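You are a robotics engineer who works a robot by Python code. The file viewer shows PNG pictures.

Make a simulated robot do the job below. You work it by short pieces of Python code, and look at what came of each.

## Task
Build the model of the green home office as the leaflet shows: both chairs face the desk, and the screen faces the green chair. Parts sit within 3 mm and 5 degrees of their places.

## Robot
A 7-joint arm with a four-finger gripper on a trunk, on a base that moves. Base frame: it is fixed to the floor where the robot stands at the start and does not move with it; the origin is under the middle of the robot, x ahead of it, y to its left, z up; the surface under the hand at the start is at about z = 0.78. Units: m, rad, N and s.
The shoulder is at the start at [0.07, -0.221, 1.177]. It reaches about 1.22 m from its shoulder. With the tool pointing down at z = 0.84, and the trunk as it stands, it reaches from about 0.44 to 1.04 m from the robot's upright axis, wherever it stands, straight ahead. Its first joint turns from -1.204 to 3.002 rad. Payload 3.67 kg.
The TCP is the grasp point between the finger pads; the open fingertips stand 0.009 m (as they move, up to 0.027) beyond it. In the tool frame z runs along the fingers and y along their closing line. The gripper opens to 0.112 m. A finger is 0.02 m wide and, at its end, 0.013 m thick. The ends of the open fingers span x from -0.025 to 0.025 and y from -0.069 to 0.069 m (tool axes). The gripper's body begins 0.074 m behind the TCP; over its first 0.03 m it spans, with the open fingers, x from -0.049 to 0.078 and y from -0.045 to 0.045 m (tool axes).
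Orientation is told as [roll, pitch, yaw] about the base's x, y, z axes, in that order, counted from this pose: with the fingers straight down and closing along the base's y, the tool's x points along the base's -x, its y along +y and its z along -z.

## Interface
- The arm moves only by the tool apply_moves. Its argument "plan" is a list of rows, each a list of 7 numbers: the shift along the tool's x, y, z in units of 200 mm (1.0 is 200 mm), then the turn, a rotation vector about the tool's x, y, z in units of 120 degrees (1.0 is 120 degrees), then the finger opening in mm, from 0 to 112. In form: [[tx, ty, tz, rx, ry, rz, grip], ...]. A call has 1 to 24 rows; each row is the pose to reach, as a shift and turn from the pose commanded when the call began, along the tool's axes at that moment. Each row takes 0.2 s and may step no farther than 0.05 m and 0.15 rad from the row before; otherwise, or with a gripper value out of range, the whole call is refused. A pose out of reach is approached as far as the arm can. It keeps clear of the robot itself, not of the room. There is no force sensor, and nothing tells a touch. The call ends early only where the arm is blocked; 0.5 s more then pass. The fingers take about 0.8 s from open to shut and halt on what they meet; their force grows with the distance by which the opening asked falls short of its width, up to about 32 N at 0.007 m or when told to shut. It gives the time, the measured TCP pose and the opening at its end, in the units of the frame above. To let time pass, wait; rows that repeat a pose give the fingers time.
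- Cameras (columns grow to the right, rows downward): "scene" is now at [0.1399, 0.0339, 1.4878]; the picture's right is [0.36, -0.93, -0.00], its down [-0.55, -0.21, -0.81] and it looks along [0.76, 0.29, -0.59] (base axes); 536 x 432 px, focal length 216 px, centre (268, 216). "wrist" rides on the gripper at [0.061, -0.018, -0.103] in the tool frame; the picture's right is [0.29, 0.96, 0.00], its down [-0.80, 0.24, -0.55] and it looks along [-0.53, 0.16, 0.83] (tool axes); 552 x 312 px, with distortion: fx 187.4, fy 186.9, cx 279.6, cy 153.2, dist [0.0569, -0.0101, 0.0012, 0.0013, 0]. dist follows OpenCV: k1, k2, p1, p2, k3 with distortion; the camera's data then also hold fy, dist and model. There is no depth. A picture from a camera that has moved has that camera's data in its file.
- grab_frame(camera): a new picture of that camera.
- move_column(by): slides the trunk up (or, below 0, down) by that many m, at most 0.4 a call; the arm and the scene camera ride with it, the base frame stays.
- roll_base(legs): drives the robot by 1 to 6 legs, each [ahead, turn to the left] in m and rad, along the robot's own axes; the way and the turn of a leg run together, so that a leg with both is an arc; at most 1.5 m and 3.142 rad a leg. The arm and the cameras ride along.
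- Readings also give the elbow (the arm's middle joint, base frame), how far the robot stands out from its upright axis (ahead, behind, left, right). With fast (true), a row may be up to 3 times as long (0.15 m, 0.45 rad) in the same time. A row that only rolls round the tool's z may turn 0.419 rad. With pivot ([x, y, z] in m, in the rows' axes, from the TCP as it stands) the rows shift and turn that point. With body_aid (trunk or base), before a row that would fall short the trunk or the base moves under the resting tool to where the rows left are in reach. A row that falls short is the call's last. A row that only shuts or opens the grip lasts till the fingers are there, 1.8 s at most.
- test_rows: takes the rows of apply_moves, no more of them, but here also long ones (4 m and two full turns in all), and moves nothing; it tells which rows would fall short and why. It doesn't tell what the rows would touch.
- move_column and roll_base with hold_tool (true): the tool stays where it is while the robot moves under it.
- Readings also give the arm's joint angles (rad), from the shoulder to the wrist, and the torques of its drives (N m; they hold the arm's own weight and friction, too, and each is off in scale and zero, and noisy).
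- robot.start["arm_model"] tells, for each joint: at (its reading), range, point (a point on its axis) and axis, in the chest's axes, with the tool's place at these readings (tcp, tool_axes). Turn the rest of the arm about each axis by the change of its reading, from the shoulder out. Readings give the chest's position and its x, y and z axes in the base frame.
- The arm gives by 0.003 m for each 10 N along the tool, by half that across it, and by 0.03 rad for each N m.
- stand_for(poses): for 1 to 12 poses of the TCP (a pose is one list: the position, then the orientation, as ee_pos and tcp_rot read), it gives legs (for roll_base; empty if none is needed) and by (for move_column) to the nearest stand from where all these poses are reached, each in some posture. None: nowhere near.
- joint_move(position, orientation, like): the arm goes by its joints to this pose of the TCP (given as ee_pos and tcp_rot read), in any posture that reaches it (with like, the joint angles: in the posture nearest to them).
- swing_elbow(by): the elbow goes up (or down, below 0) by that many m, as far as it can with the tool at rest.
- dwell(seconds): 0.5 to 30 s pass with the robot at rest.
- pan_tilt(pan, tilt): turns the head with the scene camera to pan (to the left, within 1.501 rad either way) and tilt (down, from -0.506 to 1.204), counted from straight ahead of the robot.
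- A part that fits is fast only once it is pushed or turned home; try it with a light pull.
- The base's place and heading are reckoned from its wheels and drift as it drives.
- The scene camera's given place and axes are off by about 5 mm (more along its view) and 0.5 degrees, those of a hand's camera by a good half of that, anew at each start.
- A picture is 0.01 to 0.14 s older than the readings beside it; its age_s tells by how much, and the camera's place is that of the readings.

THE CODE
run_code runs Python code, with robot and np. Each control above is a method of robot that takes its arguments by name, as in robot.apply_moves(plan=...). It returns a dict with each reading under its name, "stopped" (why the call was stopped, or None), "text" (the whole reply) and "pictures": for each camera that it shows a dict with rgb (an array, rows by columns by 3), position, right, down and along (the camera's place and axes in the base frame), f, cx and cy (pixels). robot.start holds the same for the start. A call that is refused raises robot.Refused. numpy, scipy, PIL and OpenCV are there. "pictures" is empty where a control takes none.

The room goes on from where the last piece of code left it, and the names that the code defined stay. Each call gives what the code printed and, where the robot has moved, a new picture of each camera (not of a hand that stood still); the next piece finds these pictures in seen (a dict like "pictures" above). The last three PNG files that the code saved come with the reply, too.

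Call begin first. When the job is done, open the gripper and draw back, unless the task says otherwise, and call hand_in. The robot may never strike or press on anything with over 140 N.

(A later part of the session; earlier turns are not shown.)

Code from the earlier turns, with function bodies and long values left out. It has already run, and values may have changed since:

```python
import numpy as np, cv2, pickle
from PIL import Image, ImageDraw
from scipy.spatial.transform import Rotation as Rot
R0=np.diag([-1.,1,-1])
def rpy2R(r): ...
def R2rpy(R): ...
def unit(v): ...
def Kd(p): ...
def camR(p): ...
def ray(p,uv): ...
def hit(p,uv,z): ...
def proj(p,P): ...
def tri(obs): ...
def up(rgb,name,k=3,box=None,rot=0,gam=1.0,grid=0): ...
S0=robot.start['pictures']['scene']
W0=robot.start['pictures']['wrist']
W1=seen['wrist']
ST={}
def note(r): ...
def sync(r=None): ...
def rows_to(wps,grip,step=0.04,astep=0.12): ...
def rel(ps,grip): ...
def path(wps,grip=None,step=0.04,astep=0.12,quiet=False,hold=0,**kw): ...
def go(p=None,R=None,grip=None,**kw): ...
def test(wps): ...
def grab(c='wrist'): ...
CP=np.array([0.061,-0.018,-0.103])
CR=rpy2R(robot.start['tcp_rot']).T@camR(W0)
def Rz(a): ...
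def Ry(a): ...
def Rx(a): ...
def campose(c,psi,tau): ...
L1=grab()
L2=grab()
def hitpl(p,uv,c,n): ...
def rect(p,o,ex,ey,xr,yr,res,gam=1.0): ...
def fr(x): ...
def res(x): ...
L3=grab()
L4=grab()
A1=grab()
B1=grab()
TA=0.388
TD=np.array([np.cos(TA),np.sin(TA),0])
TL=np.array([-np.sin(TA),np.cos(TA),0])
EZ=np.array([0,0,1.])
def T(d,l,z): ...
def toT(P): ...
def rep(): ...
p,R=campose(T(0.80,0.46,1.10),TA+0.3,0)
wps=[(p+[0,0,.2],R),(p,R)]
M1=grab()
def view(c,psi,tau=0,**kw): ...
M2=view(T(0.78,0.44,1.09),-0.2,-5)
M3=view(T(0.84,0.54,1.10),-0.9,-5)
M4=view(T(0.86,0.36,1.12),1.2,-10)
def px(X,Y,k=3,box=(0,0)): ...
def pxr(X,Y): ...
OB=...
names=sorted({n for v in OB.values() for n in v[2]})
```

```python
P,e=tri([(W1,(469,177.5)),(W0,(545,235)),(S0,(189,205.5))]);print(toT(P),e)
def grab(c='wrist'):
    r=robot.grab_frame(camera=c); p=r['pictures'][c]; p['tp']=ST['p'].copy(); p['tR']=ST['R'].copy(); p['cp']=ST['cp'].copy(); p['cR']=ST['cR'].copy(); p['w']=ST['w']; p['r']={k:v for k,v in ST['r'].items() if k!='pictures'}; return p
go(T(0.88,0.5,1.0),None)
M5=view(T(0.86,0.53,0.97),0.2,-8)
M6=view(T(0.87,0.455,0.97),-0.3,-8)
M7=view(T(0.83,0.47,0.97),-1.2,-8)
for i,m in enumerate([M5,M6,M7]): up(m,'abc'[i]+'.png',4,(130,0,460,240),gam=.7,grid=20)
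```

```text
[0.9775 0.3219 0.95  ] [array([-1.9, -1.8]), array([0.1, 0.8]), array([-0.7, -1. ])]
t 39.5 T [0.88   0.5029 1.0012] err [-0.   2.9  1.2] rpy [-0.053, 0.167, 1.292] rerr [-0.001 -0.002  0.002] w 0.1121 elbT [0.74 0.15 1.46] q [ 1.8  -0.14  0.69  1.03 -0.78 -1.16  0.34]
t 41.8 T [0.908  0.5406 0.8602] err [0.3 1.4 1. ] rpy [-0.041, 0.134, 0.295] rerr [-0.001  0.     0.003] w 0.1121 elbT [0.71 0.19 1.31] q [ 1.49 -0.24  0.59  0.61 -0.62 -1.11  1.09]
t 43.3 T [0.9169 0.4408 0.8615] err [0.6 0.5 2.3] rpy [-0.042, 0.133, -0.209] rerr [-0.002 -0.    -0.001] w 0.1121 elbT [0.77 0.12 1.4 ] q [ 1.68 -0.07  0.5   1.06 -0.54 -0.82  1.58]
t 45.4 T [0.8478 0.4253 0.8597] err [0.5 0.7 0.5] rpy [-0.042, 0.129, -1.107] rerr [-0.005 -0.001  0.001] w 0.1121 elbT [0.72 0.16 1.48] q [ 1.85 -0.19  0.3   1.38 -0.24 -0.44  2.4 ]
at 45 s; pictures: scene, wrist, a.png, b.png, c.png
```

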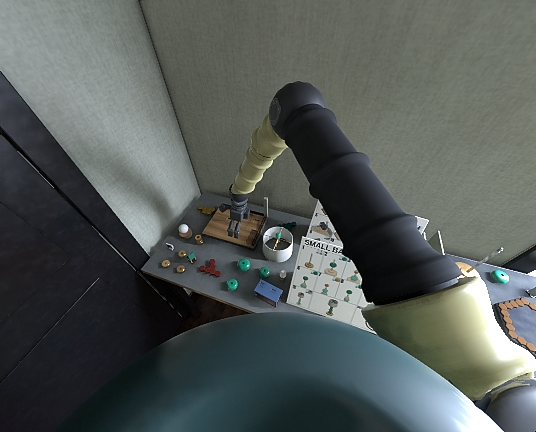

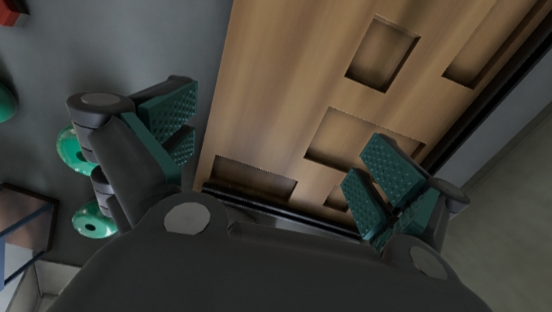

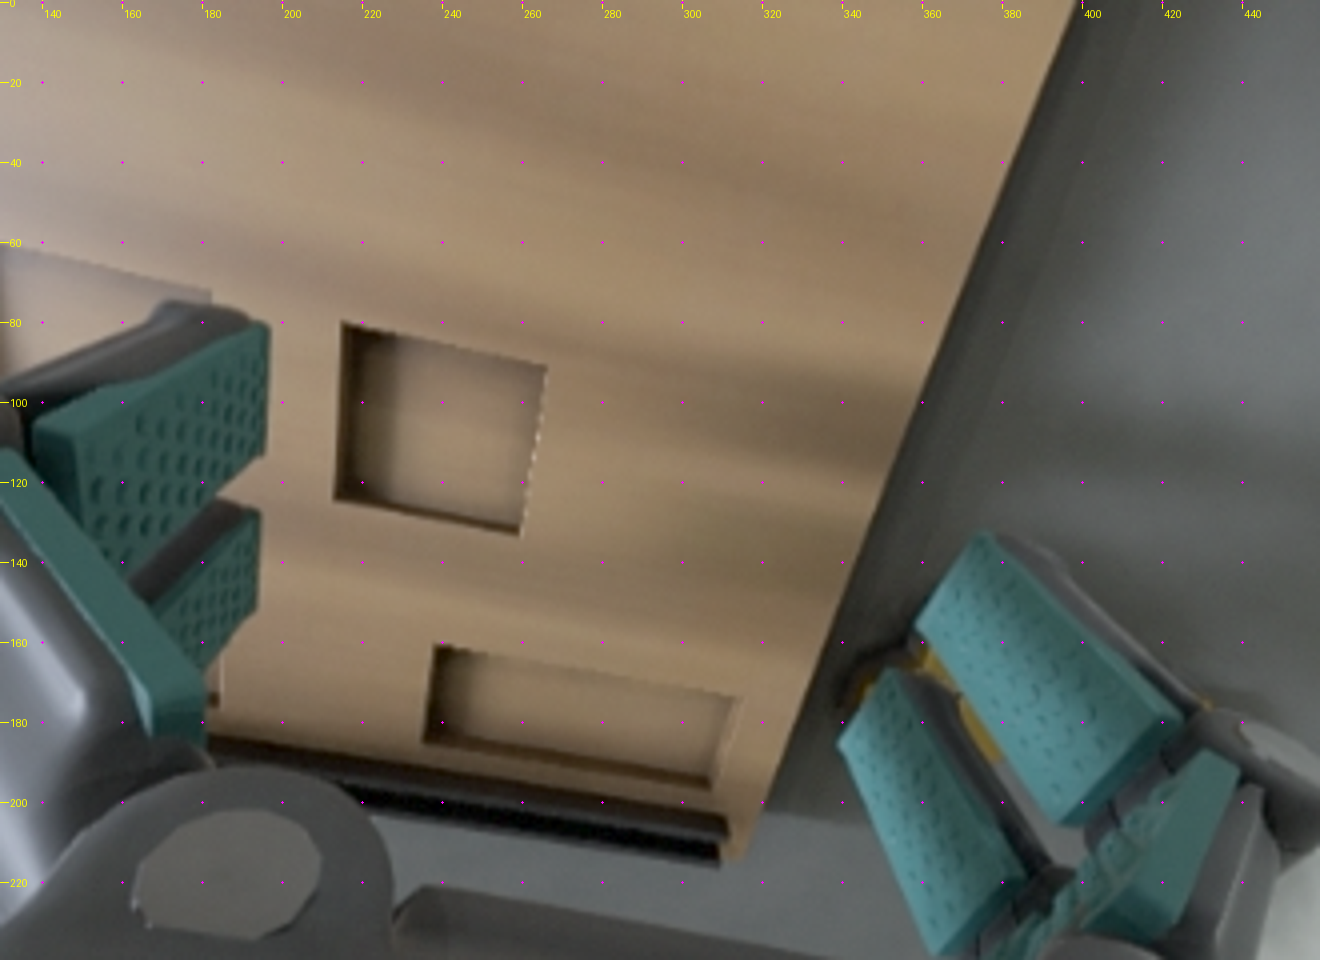

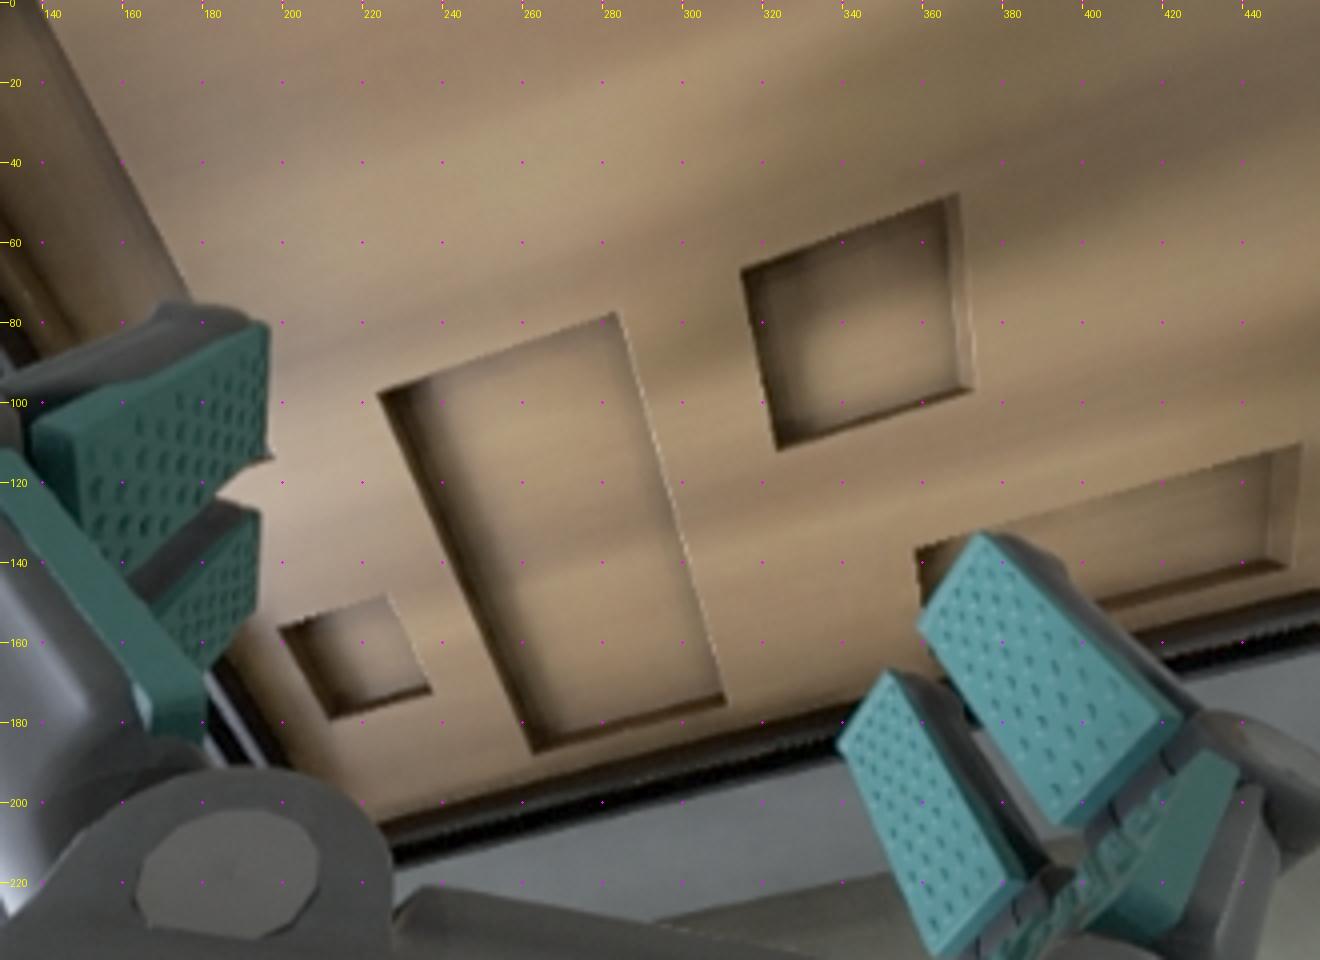

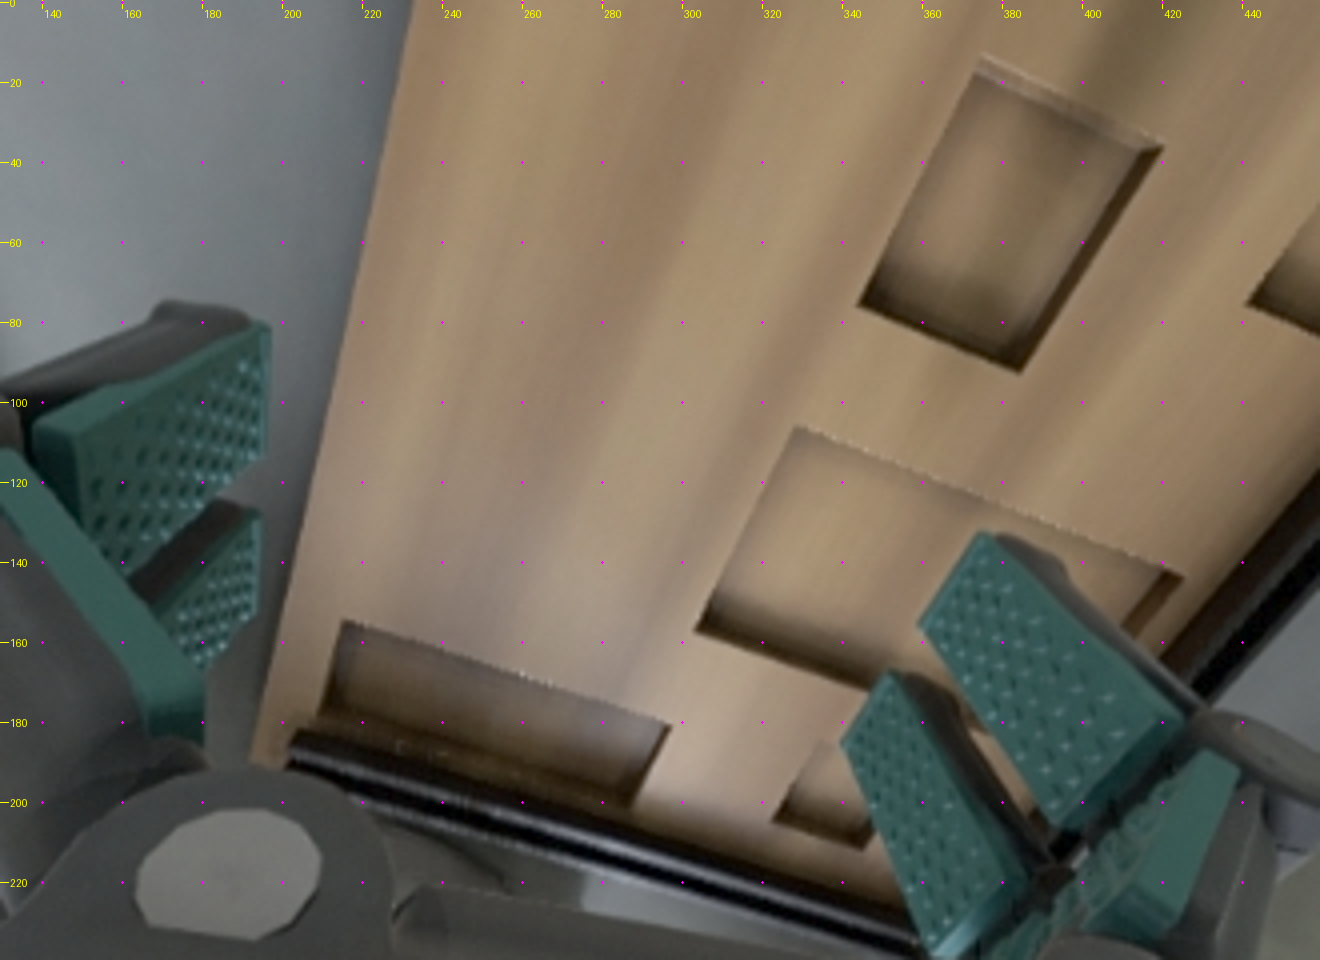

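```python
go(ST['cp']+[0,0,0.15],None)
src3=r'''
from scipy.ndimage import map_coordinates, gaussian_filter
from scipy.optimize import least_squares
POLY=np.array([(198,300),(230,278),(330,272),(400,285),(500,232),(560,222),(595,242),(592,340),(540,378),(586,380),(586,460),(545,500),(545,575),(600,574),(660,598),(685,660),(712,660),(1090,730),(1090,715),(1018,560),(1058,500),(1110,510),(1076,468),(1127,396),(1170,408),(1295,530),(1380,550),(1412,600),(1350,660),(1330,750),(1400,860),(1480,936),(136,936),(290,750),(358,705),(325,648),(300,640),(272,530),(285,490),(245,470)])/3
def mk_mask(polys,grow=4):
    m=np.zeros((312,552),np.uint8)
    for q in polys: cv2.fillPoly(m,[np.round(np.array(q)).astype(np.int32)],1)
    return cv2.dilate(m,np.ones((2*grow+1,2*grow+1),np.uint8))>0
MOPEN=mk_mask([POLY])
def cam(p,pos,Rc):
    q=dict(p); q['position']=np.array(pos); q['right'],q['down'],q['along']=Rc.T; return q
def measure(p,segs,rad=2.5,mask=None,thr=2.0,sp=2.0,trim=2.0):
    """segs: list of (A,B,pol); pol 0: any colour edge, else a 3D point lying on the darker side"""
    img=p.setdefault('_f',gaussian_filter(p['rgb'].astype(float),(0.5,0.5,0)))
    H,W=img.shape[:2]; out=[]
    s=np.arange(-rad-1,rad+1.01,0.25)
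    for i,sg in enumerate(segs):
        if sg is None: continue
        A,B,pol=sg
        cA=(np.array([A,B])-p['position'])@camR(p)
        if cA[:,2].min()<0.01: continue
        L=np.linalg.norm(proj(p,A)-proj(p,B))
        if L<2*trim+1 or L>3000: continue
        t=np.linspace(trim/L,1-trim/L,max(2,int(L/sp)))
        P=A+t[:,None]*(B-A); uv=proj(p,P); tg=proj(p,P+1e-4*unit(B-A))-uv; tg/=np.linalg.norm(tg,axis=1,keepdims=True)
        n=np.c_[-tg[:,1],tg[:,0]]
        cc=(P-p['position'])@camR(p)
        ok=(uv[:,0]>4)&(uv[:,0]<W-5)&(uv[:,1]>4)&(uv[:,1]<H-5)&(np.hypot(cc[:,0],cc[:,1])<2*cc[:,2])
        if mask is not None: ok[ok]&=~mask[np.round(uv[ok,1]).astype(int),np.round(uv[ok,0]).astype(int)]
        if not ok.any(): continue
        t,uv,n,tg,P=t[ok],uv[ok],n[ok],tg[ok],P[ok]
        prof=0
        for a in(-1,0,1):
            q=uv[:,None]+s[None,:,None]*n[:,None]+a*tg[:,None]
            prof=prof+np.stack([map_coordinates(img[...,c],[q[...,1],q[...,0]],order=1,mode='nearest') for c in range(3)],-1)/3
        g=(prof[:,4:]-prof[:,:-4]); ss=s[2:-2]
        if np.ndim(pol)==0: G=np.sqrt((g**2).mean(-1))
        else:
            sgn=np.sign(((proj(p,P+0.002*unit(pol-(A+B)/2))-uv)*n).sum(1)); G=-g.mean(-1)*sgn[:,None]
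        k=np.argmax(G*np.exp(-0.5*(ss/(1.5*rad))**2),1)
        for j in range(len(t)):
            kk=k[j]
            if kk<2 or kk>len(ss)-3 or G[j,kk]<thr: continue
            w=np.clip(G[j,max(0,kk-4):kk+5]-0.5*G[j,kk],0,None); d=(w*ss[max(0,kk-4):kk+5]).sum()/w.sum()
            out.append((i,t[j],*(uv[j]+d*n[j]),*n[j],min(1,G[j,kk]/10)))
    return np.array(out).reshape(-1,7)
def eres(p,segs,m):
    if len(m)==0: return np.zeros(0)
    A=np.array([s[0] if s is not None else np.zeros(3) for s in segs]);B=np.array([s[1] if s is not None else np.zeros(3) for s in segs]); i=m[:,0].astype(int)
    P=A[i]+m[:,1:2]*(B[i]-A[i])
    return ((proj(p,P)-m[:,2:4])*m[:,4:6]).sum(1)*np.sqrt(m[:,6])
def draw(p,segs,name,k=4,box=None,gam=0.7,m=None,rot=0,pts=None,grid=0,cols=None):
    rgb=(255*(p['rgb']/255.)**gam).astype(np.uint8); im=Image.fromarray(rgb)
    if box is None: box=(0,0,im.width,im.height)
    box=tuple(int(b) for b in box)
    im=im.crop(box); im=im.resize((int(im.width*k),int(im.height*k)),Image.BICUBIC); d=ImageDraw.Draw(im)
    f=lambda uv:(np.array(uv)-box[:2]+.5)*k
    for i,sg in enumerate(segs):
        if sg is None: continue
        P=sg[0]+np.linspace(0,1,12)[:,None]*(sg[1]-sg[0]); cc=(P-p['position'])@camR(p)
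        P=P[(cc[:,2]>0.01)&(np.hypot(cc[:,0],cc[:,1])<2*cc[:,2])]
        if len(P)>1: d.line([tuple(x) for x in f(proj(p,P))],fill=(cols[i] if cols else (255,0,0)))
    if m is not None:
        for x in f(m[:,2:4]): d.ellipse([x[0]-1,x[1]-1,x[0]+1,x[1]+1],fill=(0,255,0))
    if pts is not None:
        for x in f(proj(p,np.array(pts).reshape(-1,3))): d.ellipse([x[0]-2,x[1]-2,x[0]+2,x[1]+2],outline=(255,255,0))
    if grid:
        for x in range(-(-box[0]//grid)*grid,box[2],grid):
            X=(x-box[0]+.5)*k; d.line([(X,0),(X,8)],fill=(255,255,0)); d.text((X+2,8),str(x),fill=(255,255,0))
        for y in range(-(-box[1]//grid)*grid,box[3],grid):
            Y=(y-box[1]+.5)*k; d.line([(0,Y),(8,Y)],fill=(255,255,0)); d.text((10,Y-5),str(y),fill=(255,255,0))
    if rot: im=im.rotate(rot,expand=True)
    if name: im.save(name)
    return im
def rectsegs(x1,x2,y1,y2,z,dark=True):
    c=np.array([(x1+x2)/2,(y1+y2)/2,z]); P=[np.array(q,float) for q in[(x1,y1,z),(x2,y1,z),(x2,y2,z),(x1,y2,z)]]
    return [(P[i],P[(i+1)%4],c if dark else 0) for i in range(4)]
def xf(segs,o,R): return [None if s is None else (o+R@s[0],o+R@s[1],s[2] if np.ndim(s[2])==0 else o+R@s[2]) for s in segs]
'''
open('helpers3.py','w').write(src3); exec(src3)
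# model frame: origin front-left top corner, X to the right, Y to the back
PK=['shlf','side','gren','desk','blck']
g0=np.array([0.019,0.097,0.165,0.196, 0.230,0.262,0.0147,0.101, 0.2208,0.249,0.1395,0.1685, 0.149,0.2012,0.0955,0.1925, 0.0822,0.123,0.095,0.132, 0.28,0.22])
def basesegs(g):
    S=[]
    for i in range(5): S+=rectsegs(*g[4*i:4*i+4],0)
    S[5]=None
    W,D=g[20:22]
    S+=[(np.array([0,0,0.]),np.array([0,D,0.]),0),(np.array([0,0,0.]),np.array([W,0,0.]),0)]
    return S
def mframe(b): return T(b[0],b[1],b[2]),Rz(TA-np.pi/2+b[3])
b0=np.array([0.786,0.6058,0.808,0])
VS=[M1,M2,M3,M4,M5,M6,M7]
def dcam(p,d): return cam(p,p['position']+d[:3],Rot.from_rotvec(d[3:]).as_matrix()@camR(p))
def unpack(x): return x[:4],x[4:26],x[26:32],x[32:].reshape(-1,6)
def hecam(p,he):
    Rt=camR(p)@CR.T
    return cam(p,p['position']+Rt@he[:3],Rt@Rot.from_rotvec(he[3:]).as_matrix()@CR)
x=np.r_[b0,g0,np.zeros(6+6*len(VS))]
def cams(x):
    b,g,he,d=unpack(x); return [dcam(hecam(p,he),d[i]) for i,p in enumerate(VS)]
for rad in (5,4,3,2,1.5):
    b,g,he,d=unpack(x); S=xf(basesegs(g),*mframe(b))
    ms=[measure(c,S,rad,MOPEN) for c in cams(x)]
    def res(x):
        b,g,he,d=unpack(x); S=xf(basesegs(g),*mframe(b))
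        return np.concatenate([eres(c,S,m)/0.6 for c,m in zip(cams(x),ms)]+[(d/np.array([.001]*3+[.002]*3)).ravel(),he/np.array([.003]*3+[.005]*3),(g-g0)/0.01])
    f=least_squares(res,x,loss='soft_l1',x_scale=0.001); x=f.x
b,g,he,d=unpack(x); print(b,'\n',g[:20].reshape(5,4)*1000,'\n',he*1000,'\n',d*1000)
S=xf(basesegs(g),*mframe(b))
print([np.round(np.median(np.abs(eres(c,S,m))),2) for c,m in zip(cams(x),ms)])
draw(cams(x)[5],S,'a.png',4,(130,0,460,240),m=ms[5]);draw(cams(x)[1],S,'b.png',5,(180,10,430,200),m=ms[1])
```

```text
t 47.4 T [0.8467 0.4262 1.0101] err [-0.6  1.6  0.9] rpy [-0.041, 0.129, -1.107] rerr [-0.004 -0.002  0.001] w 0.1121 elbT [0.7  0.13 1.6 ] q [ 2.09 -0.14  0.37  1.51 -0.24 -0.56  2.43]
[0.7851 0.6039 0.8042 0.0005] 
 [[ 15.379   95.828  167.2666 198.2722]
 [229.4715 261.9365  13.808  102.8054]
 [220.2523 249.7824 140.6951 170.5389]
 [147.7501 202.2495  95.9697 197.1304]
 [ 79.416  122.0785  96.034  134.962 ]] 
 [ 0.3301 -1.2463 -0.0396 -1.6167  1.3422  1.3643] 
 [[ 0.4835  0.1531 -0.4232 -0.3508 -1.0532 -0.0955]
 [-0.8866 -0.1434  1.2169 -0.6197 -0.675  -1.2339]
 [-0.4627  0.4174  0.1345  1.246   0.3952  0.0134]
 [ 0.2416  0.251  -1.0257 -0.1749 -0.7937 -1.3354]
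 [-0.3809 -0.7243  0.6427 -0.0022  1.4939  1.4734]
 [ 0.2959  0.6533 -0.4092  2.5084 -1.5936  0.3253]
 [ 0.5553 -0.7468  0.0379  0.1579  0.5336  0.4002]]
[np.float64(0.08), np.float64(0.09), np.float64(0.09), np.float64(0.15), np.float64(0.07), np.float64(0.08), np.float64(0.09)]
at 47 s; pictures: scene, wrist, a.png, b.png
```

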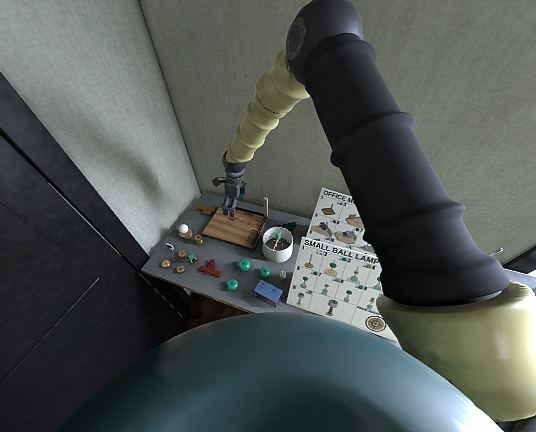

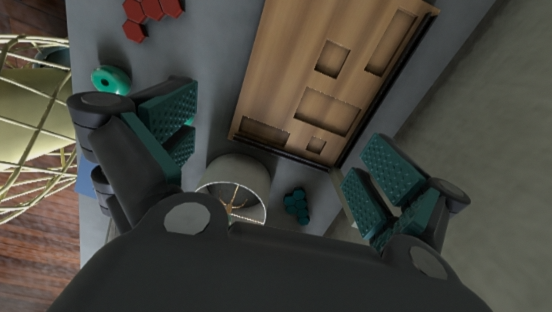

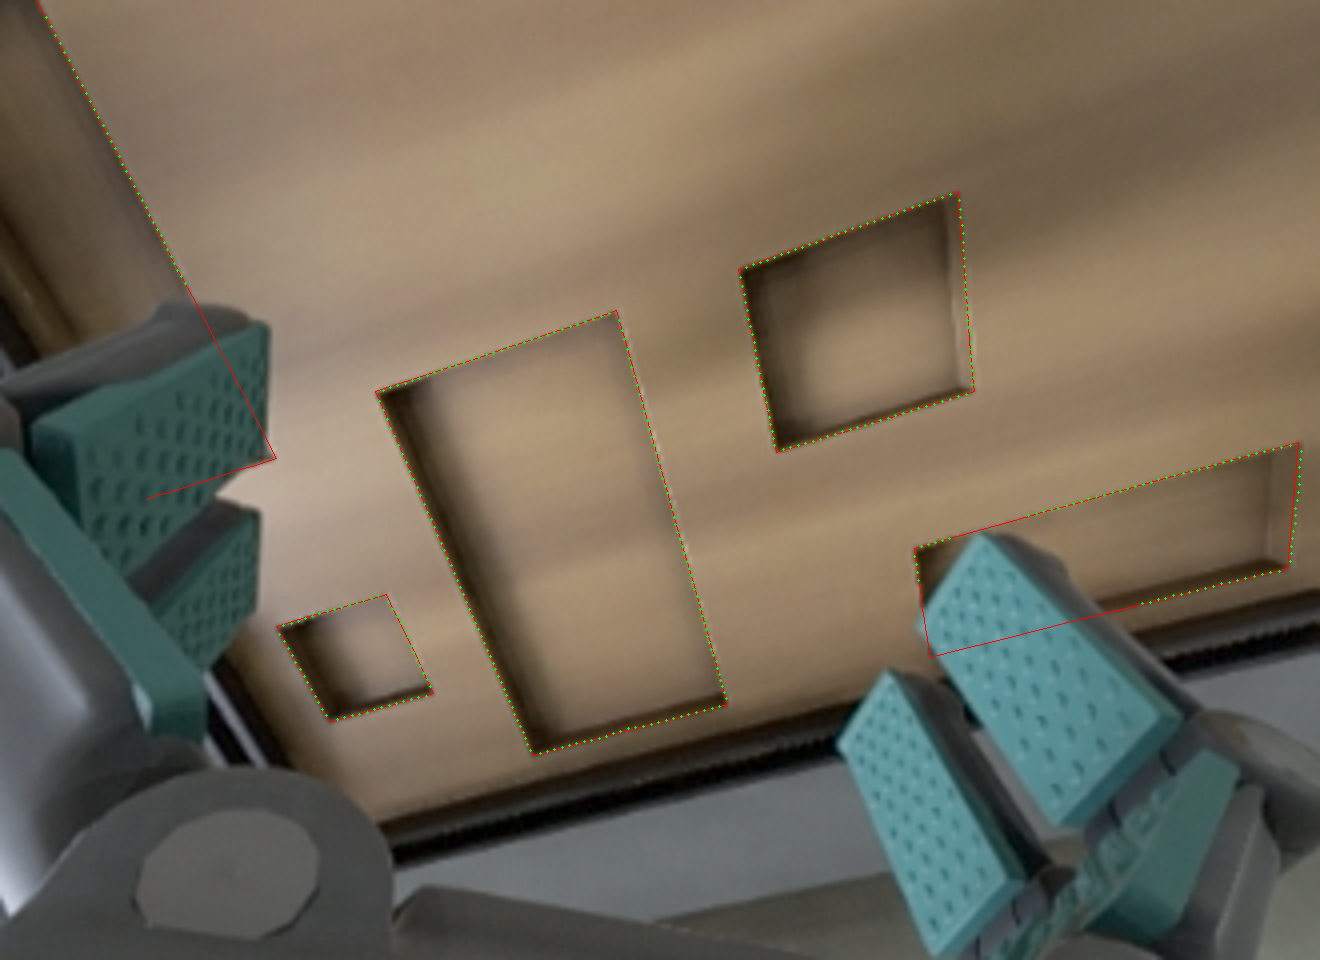

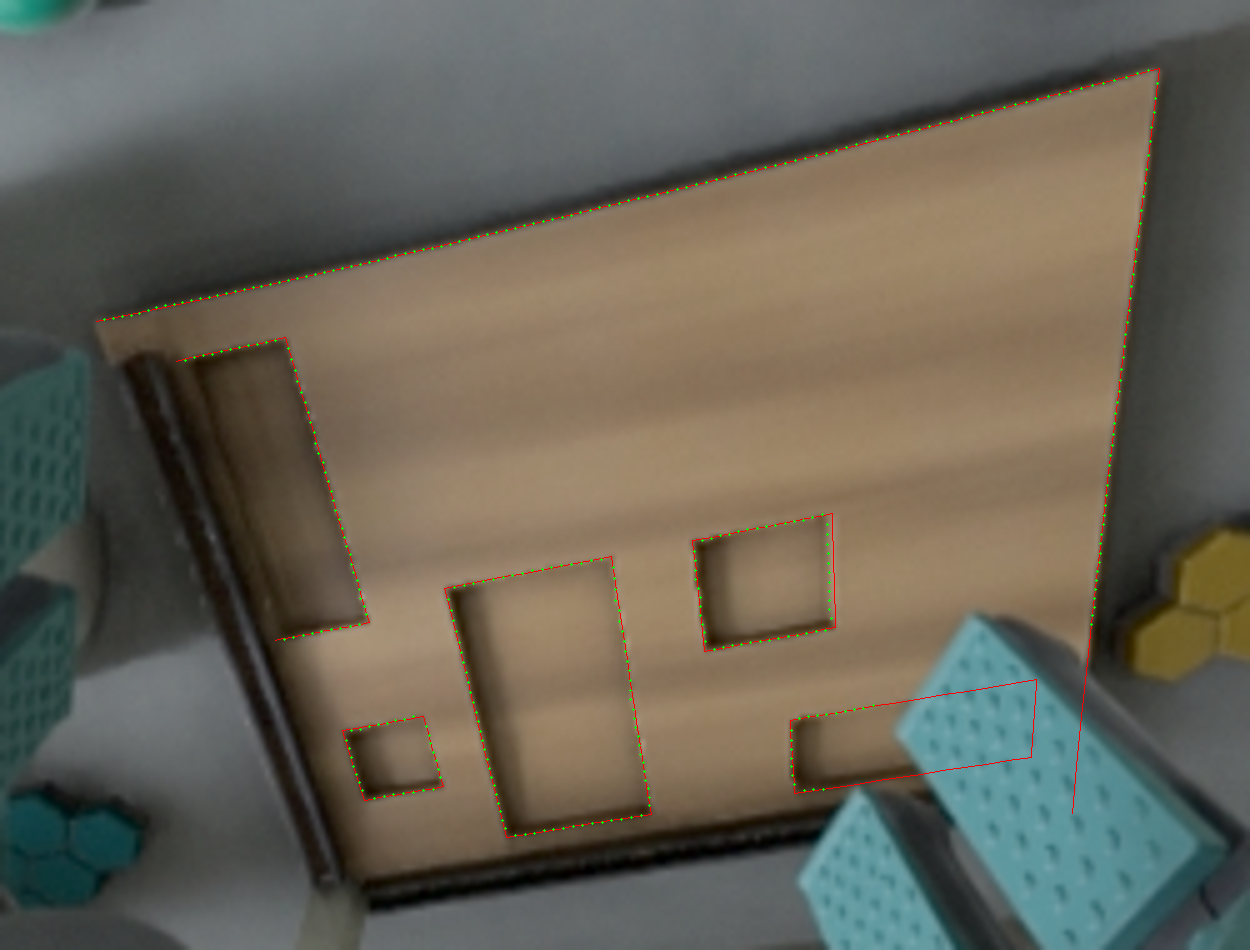

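```python
XB=x.copy(); BB,GG,HE,_=[v.copy() for v in unpack(x)]
go(T(0.72,0.40,1.0),Rz(TA)@R0)
FI={}
def grip(w,n=1):
    r=note(robot.apply_moves(plan=[[0,0,0,0,0,0,float(w)]]*n)); ST['g']=w; print('grip',w,'->',ST['w'],r['stopped']); return r
for w in (80,50,30,6):
    grip(w,2); FI[w]=grab()
grip(112)
FI[112]=grab()
def mont(ims,name,nc=2):
    w=max(i.width for i in ims);h=max(i.height for i in ims); nr=-(-len(ims)//nc)
    M=Image.new('RGB',(w*nc,h*nr))
    for j,i in enumerate(ims): M.paste(i,((j%nc)*w,(j//nc)*h))
    M.save(name)
mont([draw(FI[w],[],None,3,(150,30,430,240),grid=20) for w in (80,50,30,6)],'a.png')
```

```text
t 50.6 T [0.7195 0.3992 1.0009] err [-0.5 -0.8  0.9] rpy [0.002, 0.001, 0.388] rerr [ 0.001  0.002 -0.   ] w 0.1121 elbT [0.69 0.13 1.62] q [ 2.13 -0.14  0.54  1.77 -0.8  -0.55  1.56]
grip 80 -> 0.0803 None
grip 50 -> 0.0499 None
grip 30 -> 0.03 None
grip 6 -> 0.0055 None
grip 112 -> 0.1122 None
at 56 s; pictures: scene, wrist, a.png
```

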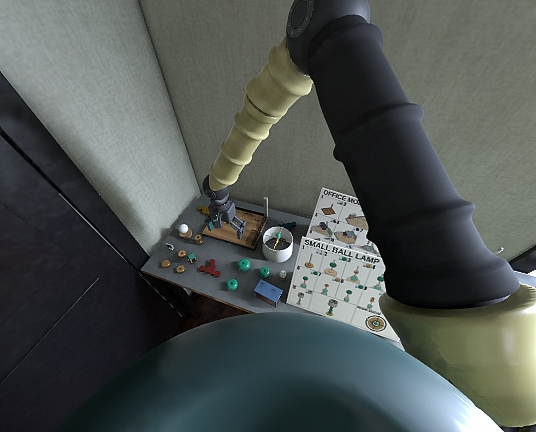

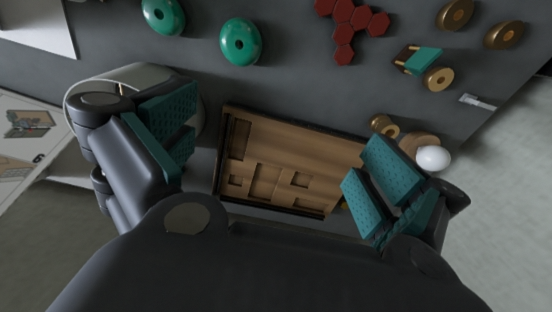

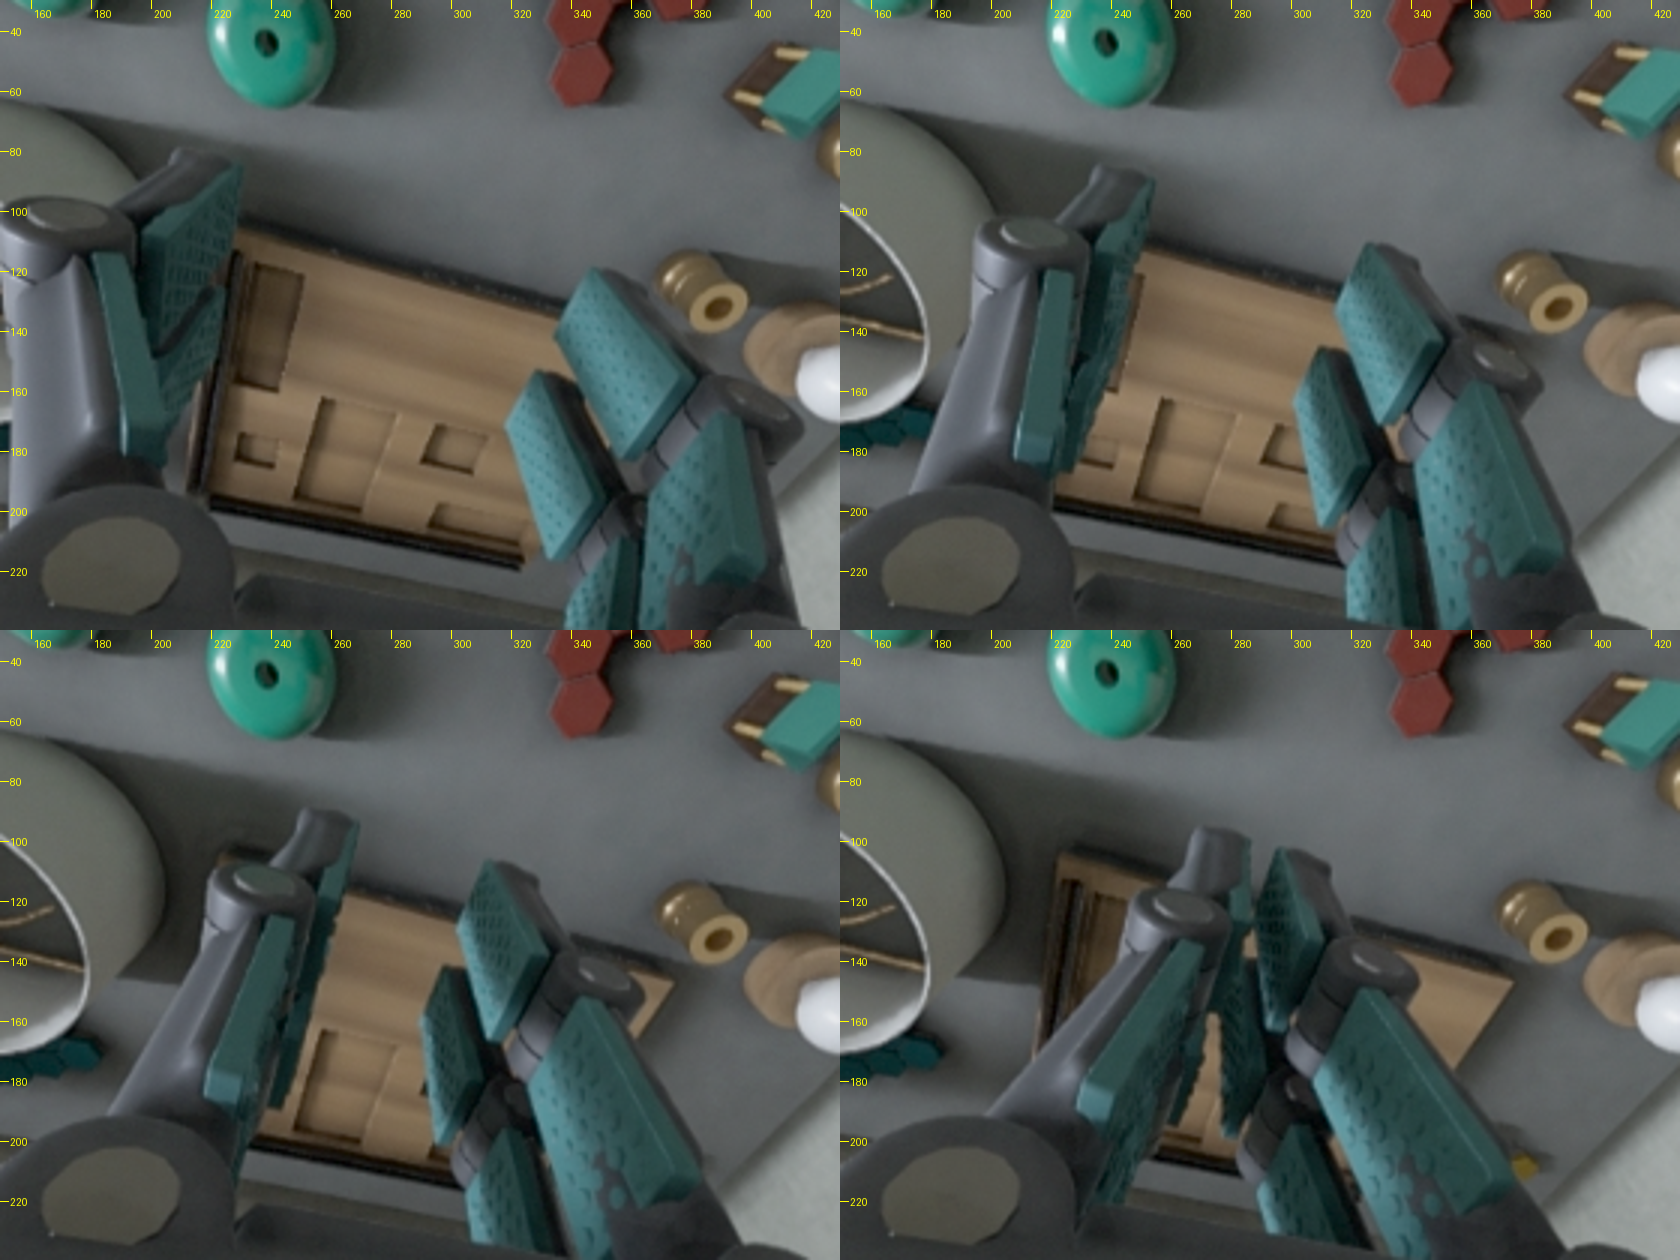

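```python
CRc=Rot.from_rotvec(HE[3:]).as_matrix()@CR
CPm=np.mean([m['tR'].T@(m['position']-m['tp']) for m in VS+[L1,L2,L3,L4,A1,B1]+list(FI.values())],0); print(CPm)
CPc=CP+HE[:3]
def toolcam(p): return cam(p,CPc,CRc)
tc=toolcam(M1)
def hity(p,uv,ax,v):
    r=ray(p,uv)[0];o=p['position']; return o+r*(v-o[ax])/r[ax]
print('112',[np.round(hity(tc,px(*u),1,.056)*1000,1) for u in [(1127,398),(1078,468),(1057,502),(1020,560),(1265,540),(1185,618)]],[np.round(hity(tc,px(*u),1,-.056)*1000,1) for u in [(590,243),(590,335),(583,385),(583,455)]])
for w,a,b_ in[(80.3,(593,268),(241,164)),(50,(528,243),(314,180)),(30,(487,231),(359,192)),(5.5,(442,220),(411,208))]:
    print(w,[np.round(hity(tc,px(*u,3,(150,30)),0,.0245)*1000,1) for u in (a,b_)], np.round(hity(tc,px(*a,3,(150,30)),1,w/2000)*1000,1))
```

```text
[ 0.0617 -0.0176 -0.1036]
112 [array([25.1, 56. ,  6.2]), array([ 5.5, 56. ,  7.1]), array([-4.7, 56. ,  6.7]), array([-24.6,  56. ,   6.4]), array([ 25.4,  56. , -39.4]), array([  7.1,  56. , -38.8])] [array([ 24.7, -56. ,   6.7]), array([  5.4, -56. ,   9. ]), array([ -5.1, -56. ,   6.4]), array([-25.3, -56. ,   8.9])]
80.3 [array([24.5, 41. , 19.3]), array([ 24.5, -40.3,  19.2])] [25.  40.2 17.6]
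50 [array([24.5, 25.8, 24. ]), array([ 24.5, -25.3,  23.5])] [25.2 25.  21.7]
30 [array([24.5, 15.5, 24. ]), array([ 24.5, -15.2,  24.7])] [25.1 15.  22.1]
5.5 [array([24.5,  4.3, 22.3]), array([24.5, -3. , 24.4])] [27.   2.8 13.9]
at 56 s; pictures: none, as the robot has not moved
```

```python
def fix(p): 
    # camera pose: mean of the camera's reading and the tool's reading, with the calibrated mount
    a=hecam(p,HE); pos=0.5*(a['position']+p['tp']+p['tR']@CPc)
    Rc=Rot.from_matrix([camR(a),p['tR']@CRc]).mean().as_matrix()
    return cam(p,pos,Rc)
def view(c,psi,tau=0,**kw):
    p,R=campose(c,TA+psi,np.radians(tau)); go(p,R,**kw); return fix(grab())
def Rt(psi): return Rz(TA+psi)@R0
wps=[(T(0.72,0.40,1.2),Rt(0)),(T(0.78,-0.1,1.2),Rt(-0.3)),(T(0.75,-0.65,1.2),Rt(-0.9))]
test(wps); path(wps)
r=robot.pan_tilt(pan=-1.2,tilt=0.75)
H1=view(T(0.70,-0.66,1.15),-0.7,0)
up(H1,'a.png',3,rot=180,gam=.9)
```

```text
every row is in reach
t 64.5 T [ 0.749  -0.6441  1.2047] err [-1.   5.9  4.7] rpy [0.002, -0.003, -0.508] rerr [ 0.    -0.004  0.004] w 0.1122 elbT [ 0.6  -0.33  1.77] q [ 2.73  0.52 -1.28  1.85  0.39 -0.72 -0.29]
t 67.7 T [ 0.7507 -0.7045  1.0468] err [ 2.3 -3.2 -0.2] rpy [0.004, 0.007, -0.6] rerr [0.007 0.004 0.005] w 0.1122 elbT [ 0.64 -0.42  1.67] q [ 2.66  0.78 -1.21  1.76  0.43 -0.55 -0.26]
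at 68 s; pictures: scene, wrist, a.png
```

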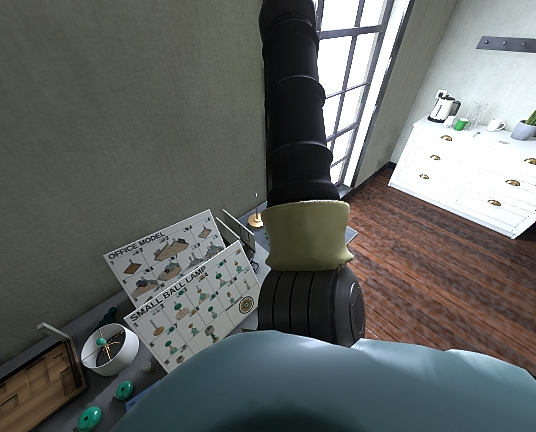

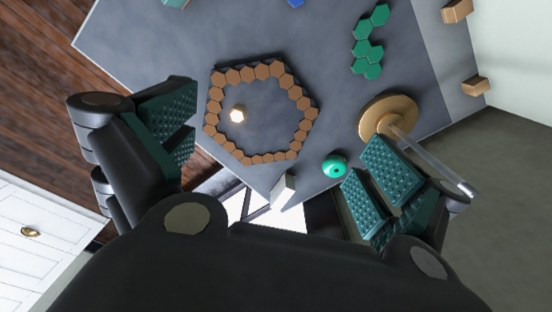

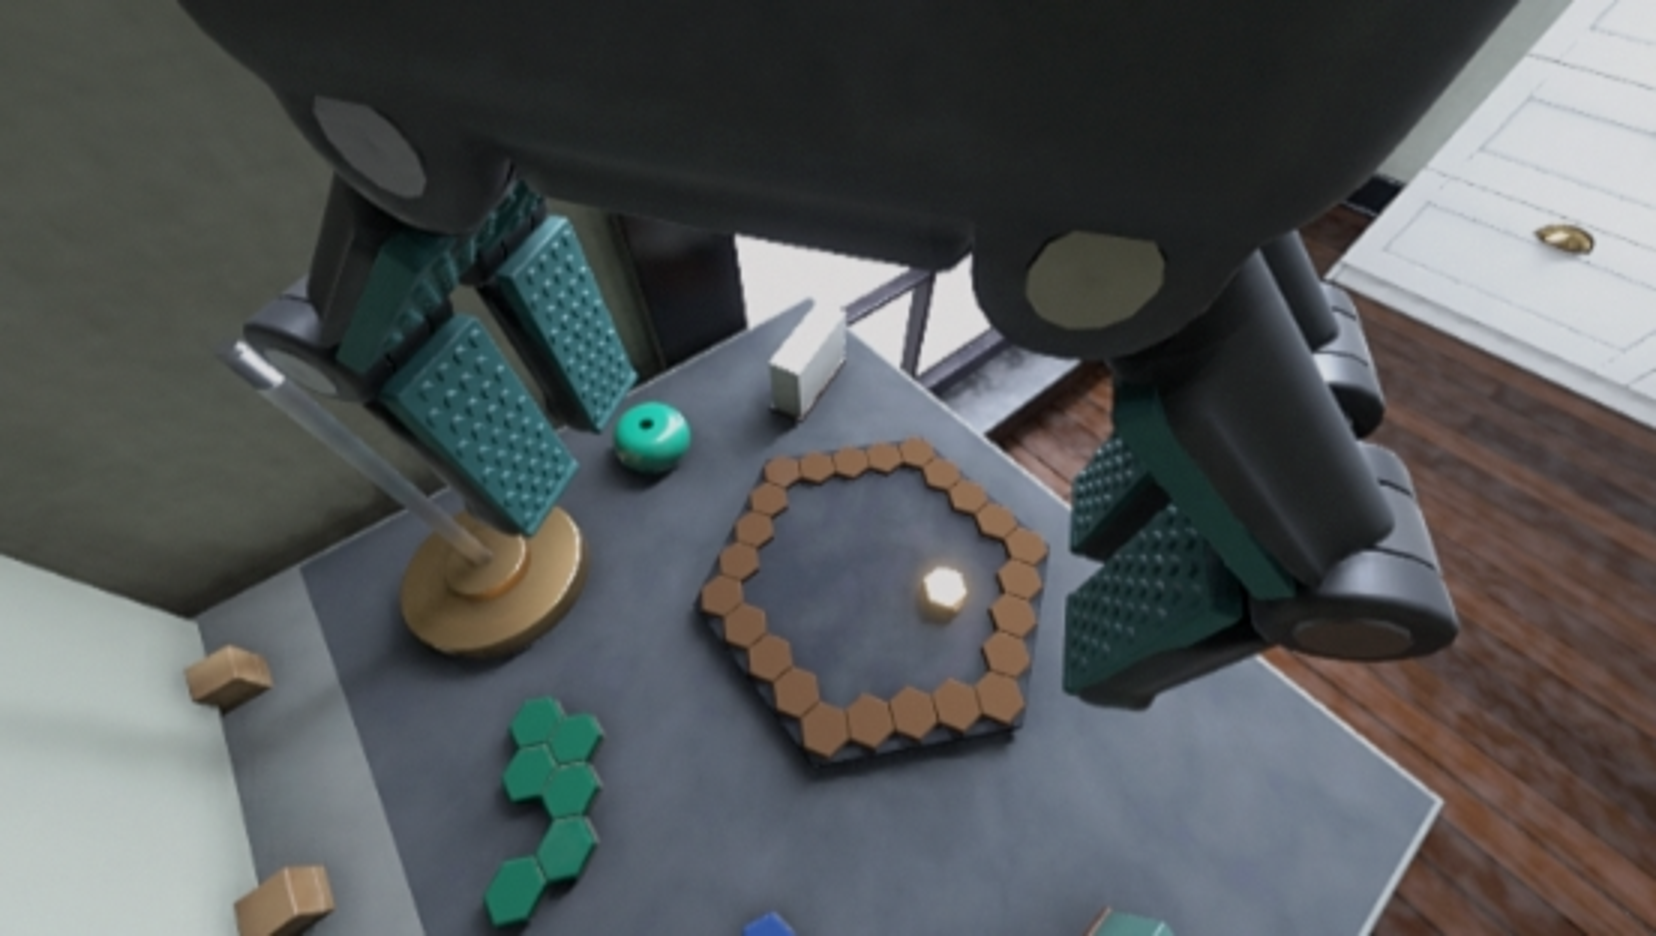

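```python
print(toT(hit(H1,[pxr(772,362),pxr(800,372),pxr(845,312),pxr(815,300)],0.83)))
path([(T(0.75,-0.70,1.2),None),(T(0.55,-0.45,1.25),Rt(-0.9))])
def drive(legs):
    r=robot.roll_base(legs=legs); sync(r); x_,y_,h_=r['robot x, y, heading']; print('stopped',r['stopped'],'robotT',toT([x_,y_,0]),h_-TA); rep(); return r
h=ST['r']['robot x, y, heading'][2]
drive([[0,TA+np.pi/2-h]])
sync(robot.pan_tilt(pan=-1.2,tilt=0.75))
```

```text
[[ 0.9662 -0.8395  0.83  ]
 [ 0.9438 -0.8495  0.83  ]
 [ 0.9721 -0.9211  0.83  ]
 [ 0.9998 -0.9116  0.83  ]]
t 70.8 T [ 0.5497 -0.4473  1.2533] err [-0.3  2.7  3.3] rpy [-0.002, -0.006, -0.511] rerr [-0.005 -0.004  0.001] w 0.1122 elbT [ 0.55 -0.13  1.84] q [ 2.73  0.1  -1.47  2.48  0.71 -0.64 -0.74]
stopped None robotT [0.161  0.0261 0.    ] 1.552
t 74.2 T [0.7607 0.1716 1.2513] err [0. 0. 0.] rpy [-0.002, 0.003, 0.611] rerr [0. 0. 0.] w 0.1122 elbT [0.48 0.31 1.84] q [ 2.73  0.1  -1.47  2.48  0.71 -0.64 -0.73]
at 75 s; pictures: scene, wrist
```

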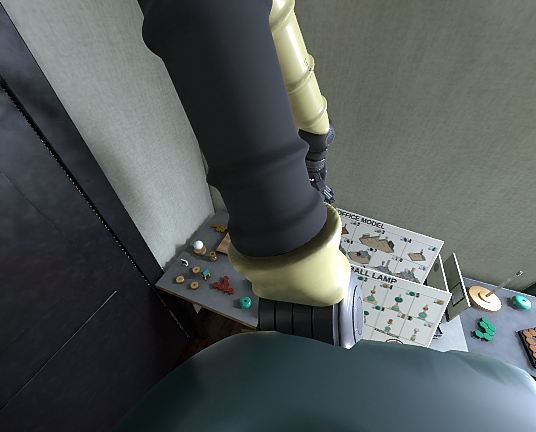

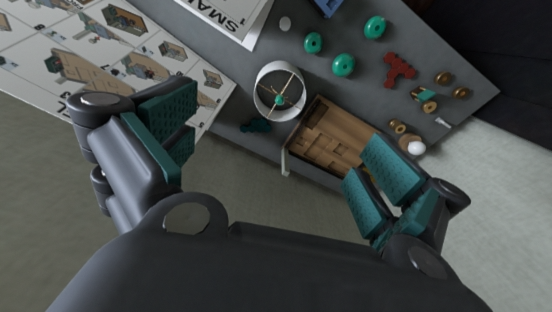

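```python
drive([[-1.1,0]])
H2=view(T(0.85,-0.90,1.0),0.2,0)
H3=view(T(0.91,-0.78,0.99),-1.0,-5)
up(H2,'a.png',3,gam=.9,grid=20);up(H3,'b.png',3,gam=.9,grid=20)
```

```text
stopped None robotT [ 0.1443 -1.0599  0.    ] 1.5539999999999998
t 80.8 T [ 0.7401 -0.9121  1.2519] err [0. 0. 0.] rpy [-0.003, 0.003, 0.615] rerr [0. 0. 0.] w 0.1122 elbT [ 0.46 -0.78  1.84] q [ 2.73  0.1  -1.47  2.48  0.71 -0.64 -0.73]
t 83.2 T [ 0.9166 -0.888   0.8945] err [ 4.2 -0.2 -2.5] rpy [-0.003, 0.006, 0.293] rerr [-0.005  0.005 -0.002] w 0.1122 elbT [ 0.81 -0.85  1.59] q [ 2.6   0.97 -1.1   1.99  1.   -0.16 -0.65]
t 86.4 T [ 0.9424 -0.8257  0.8816] err [ 3.4  0.2 -0.2] rpy [-0.026, 0.087, -0.908] rerr [ 0.002  0.003 -0.002] w 0.1122 elbT [ 0.78 -0.73  1.55] q [ 2.22  0.86 -0.92  1.87  1.3  -0.48  0.45]
at 86 s; pictures: scene, wrist, a.png, b.png
```

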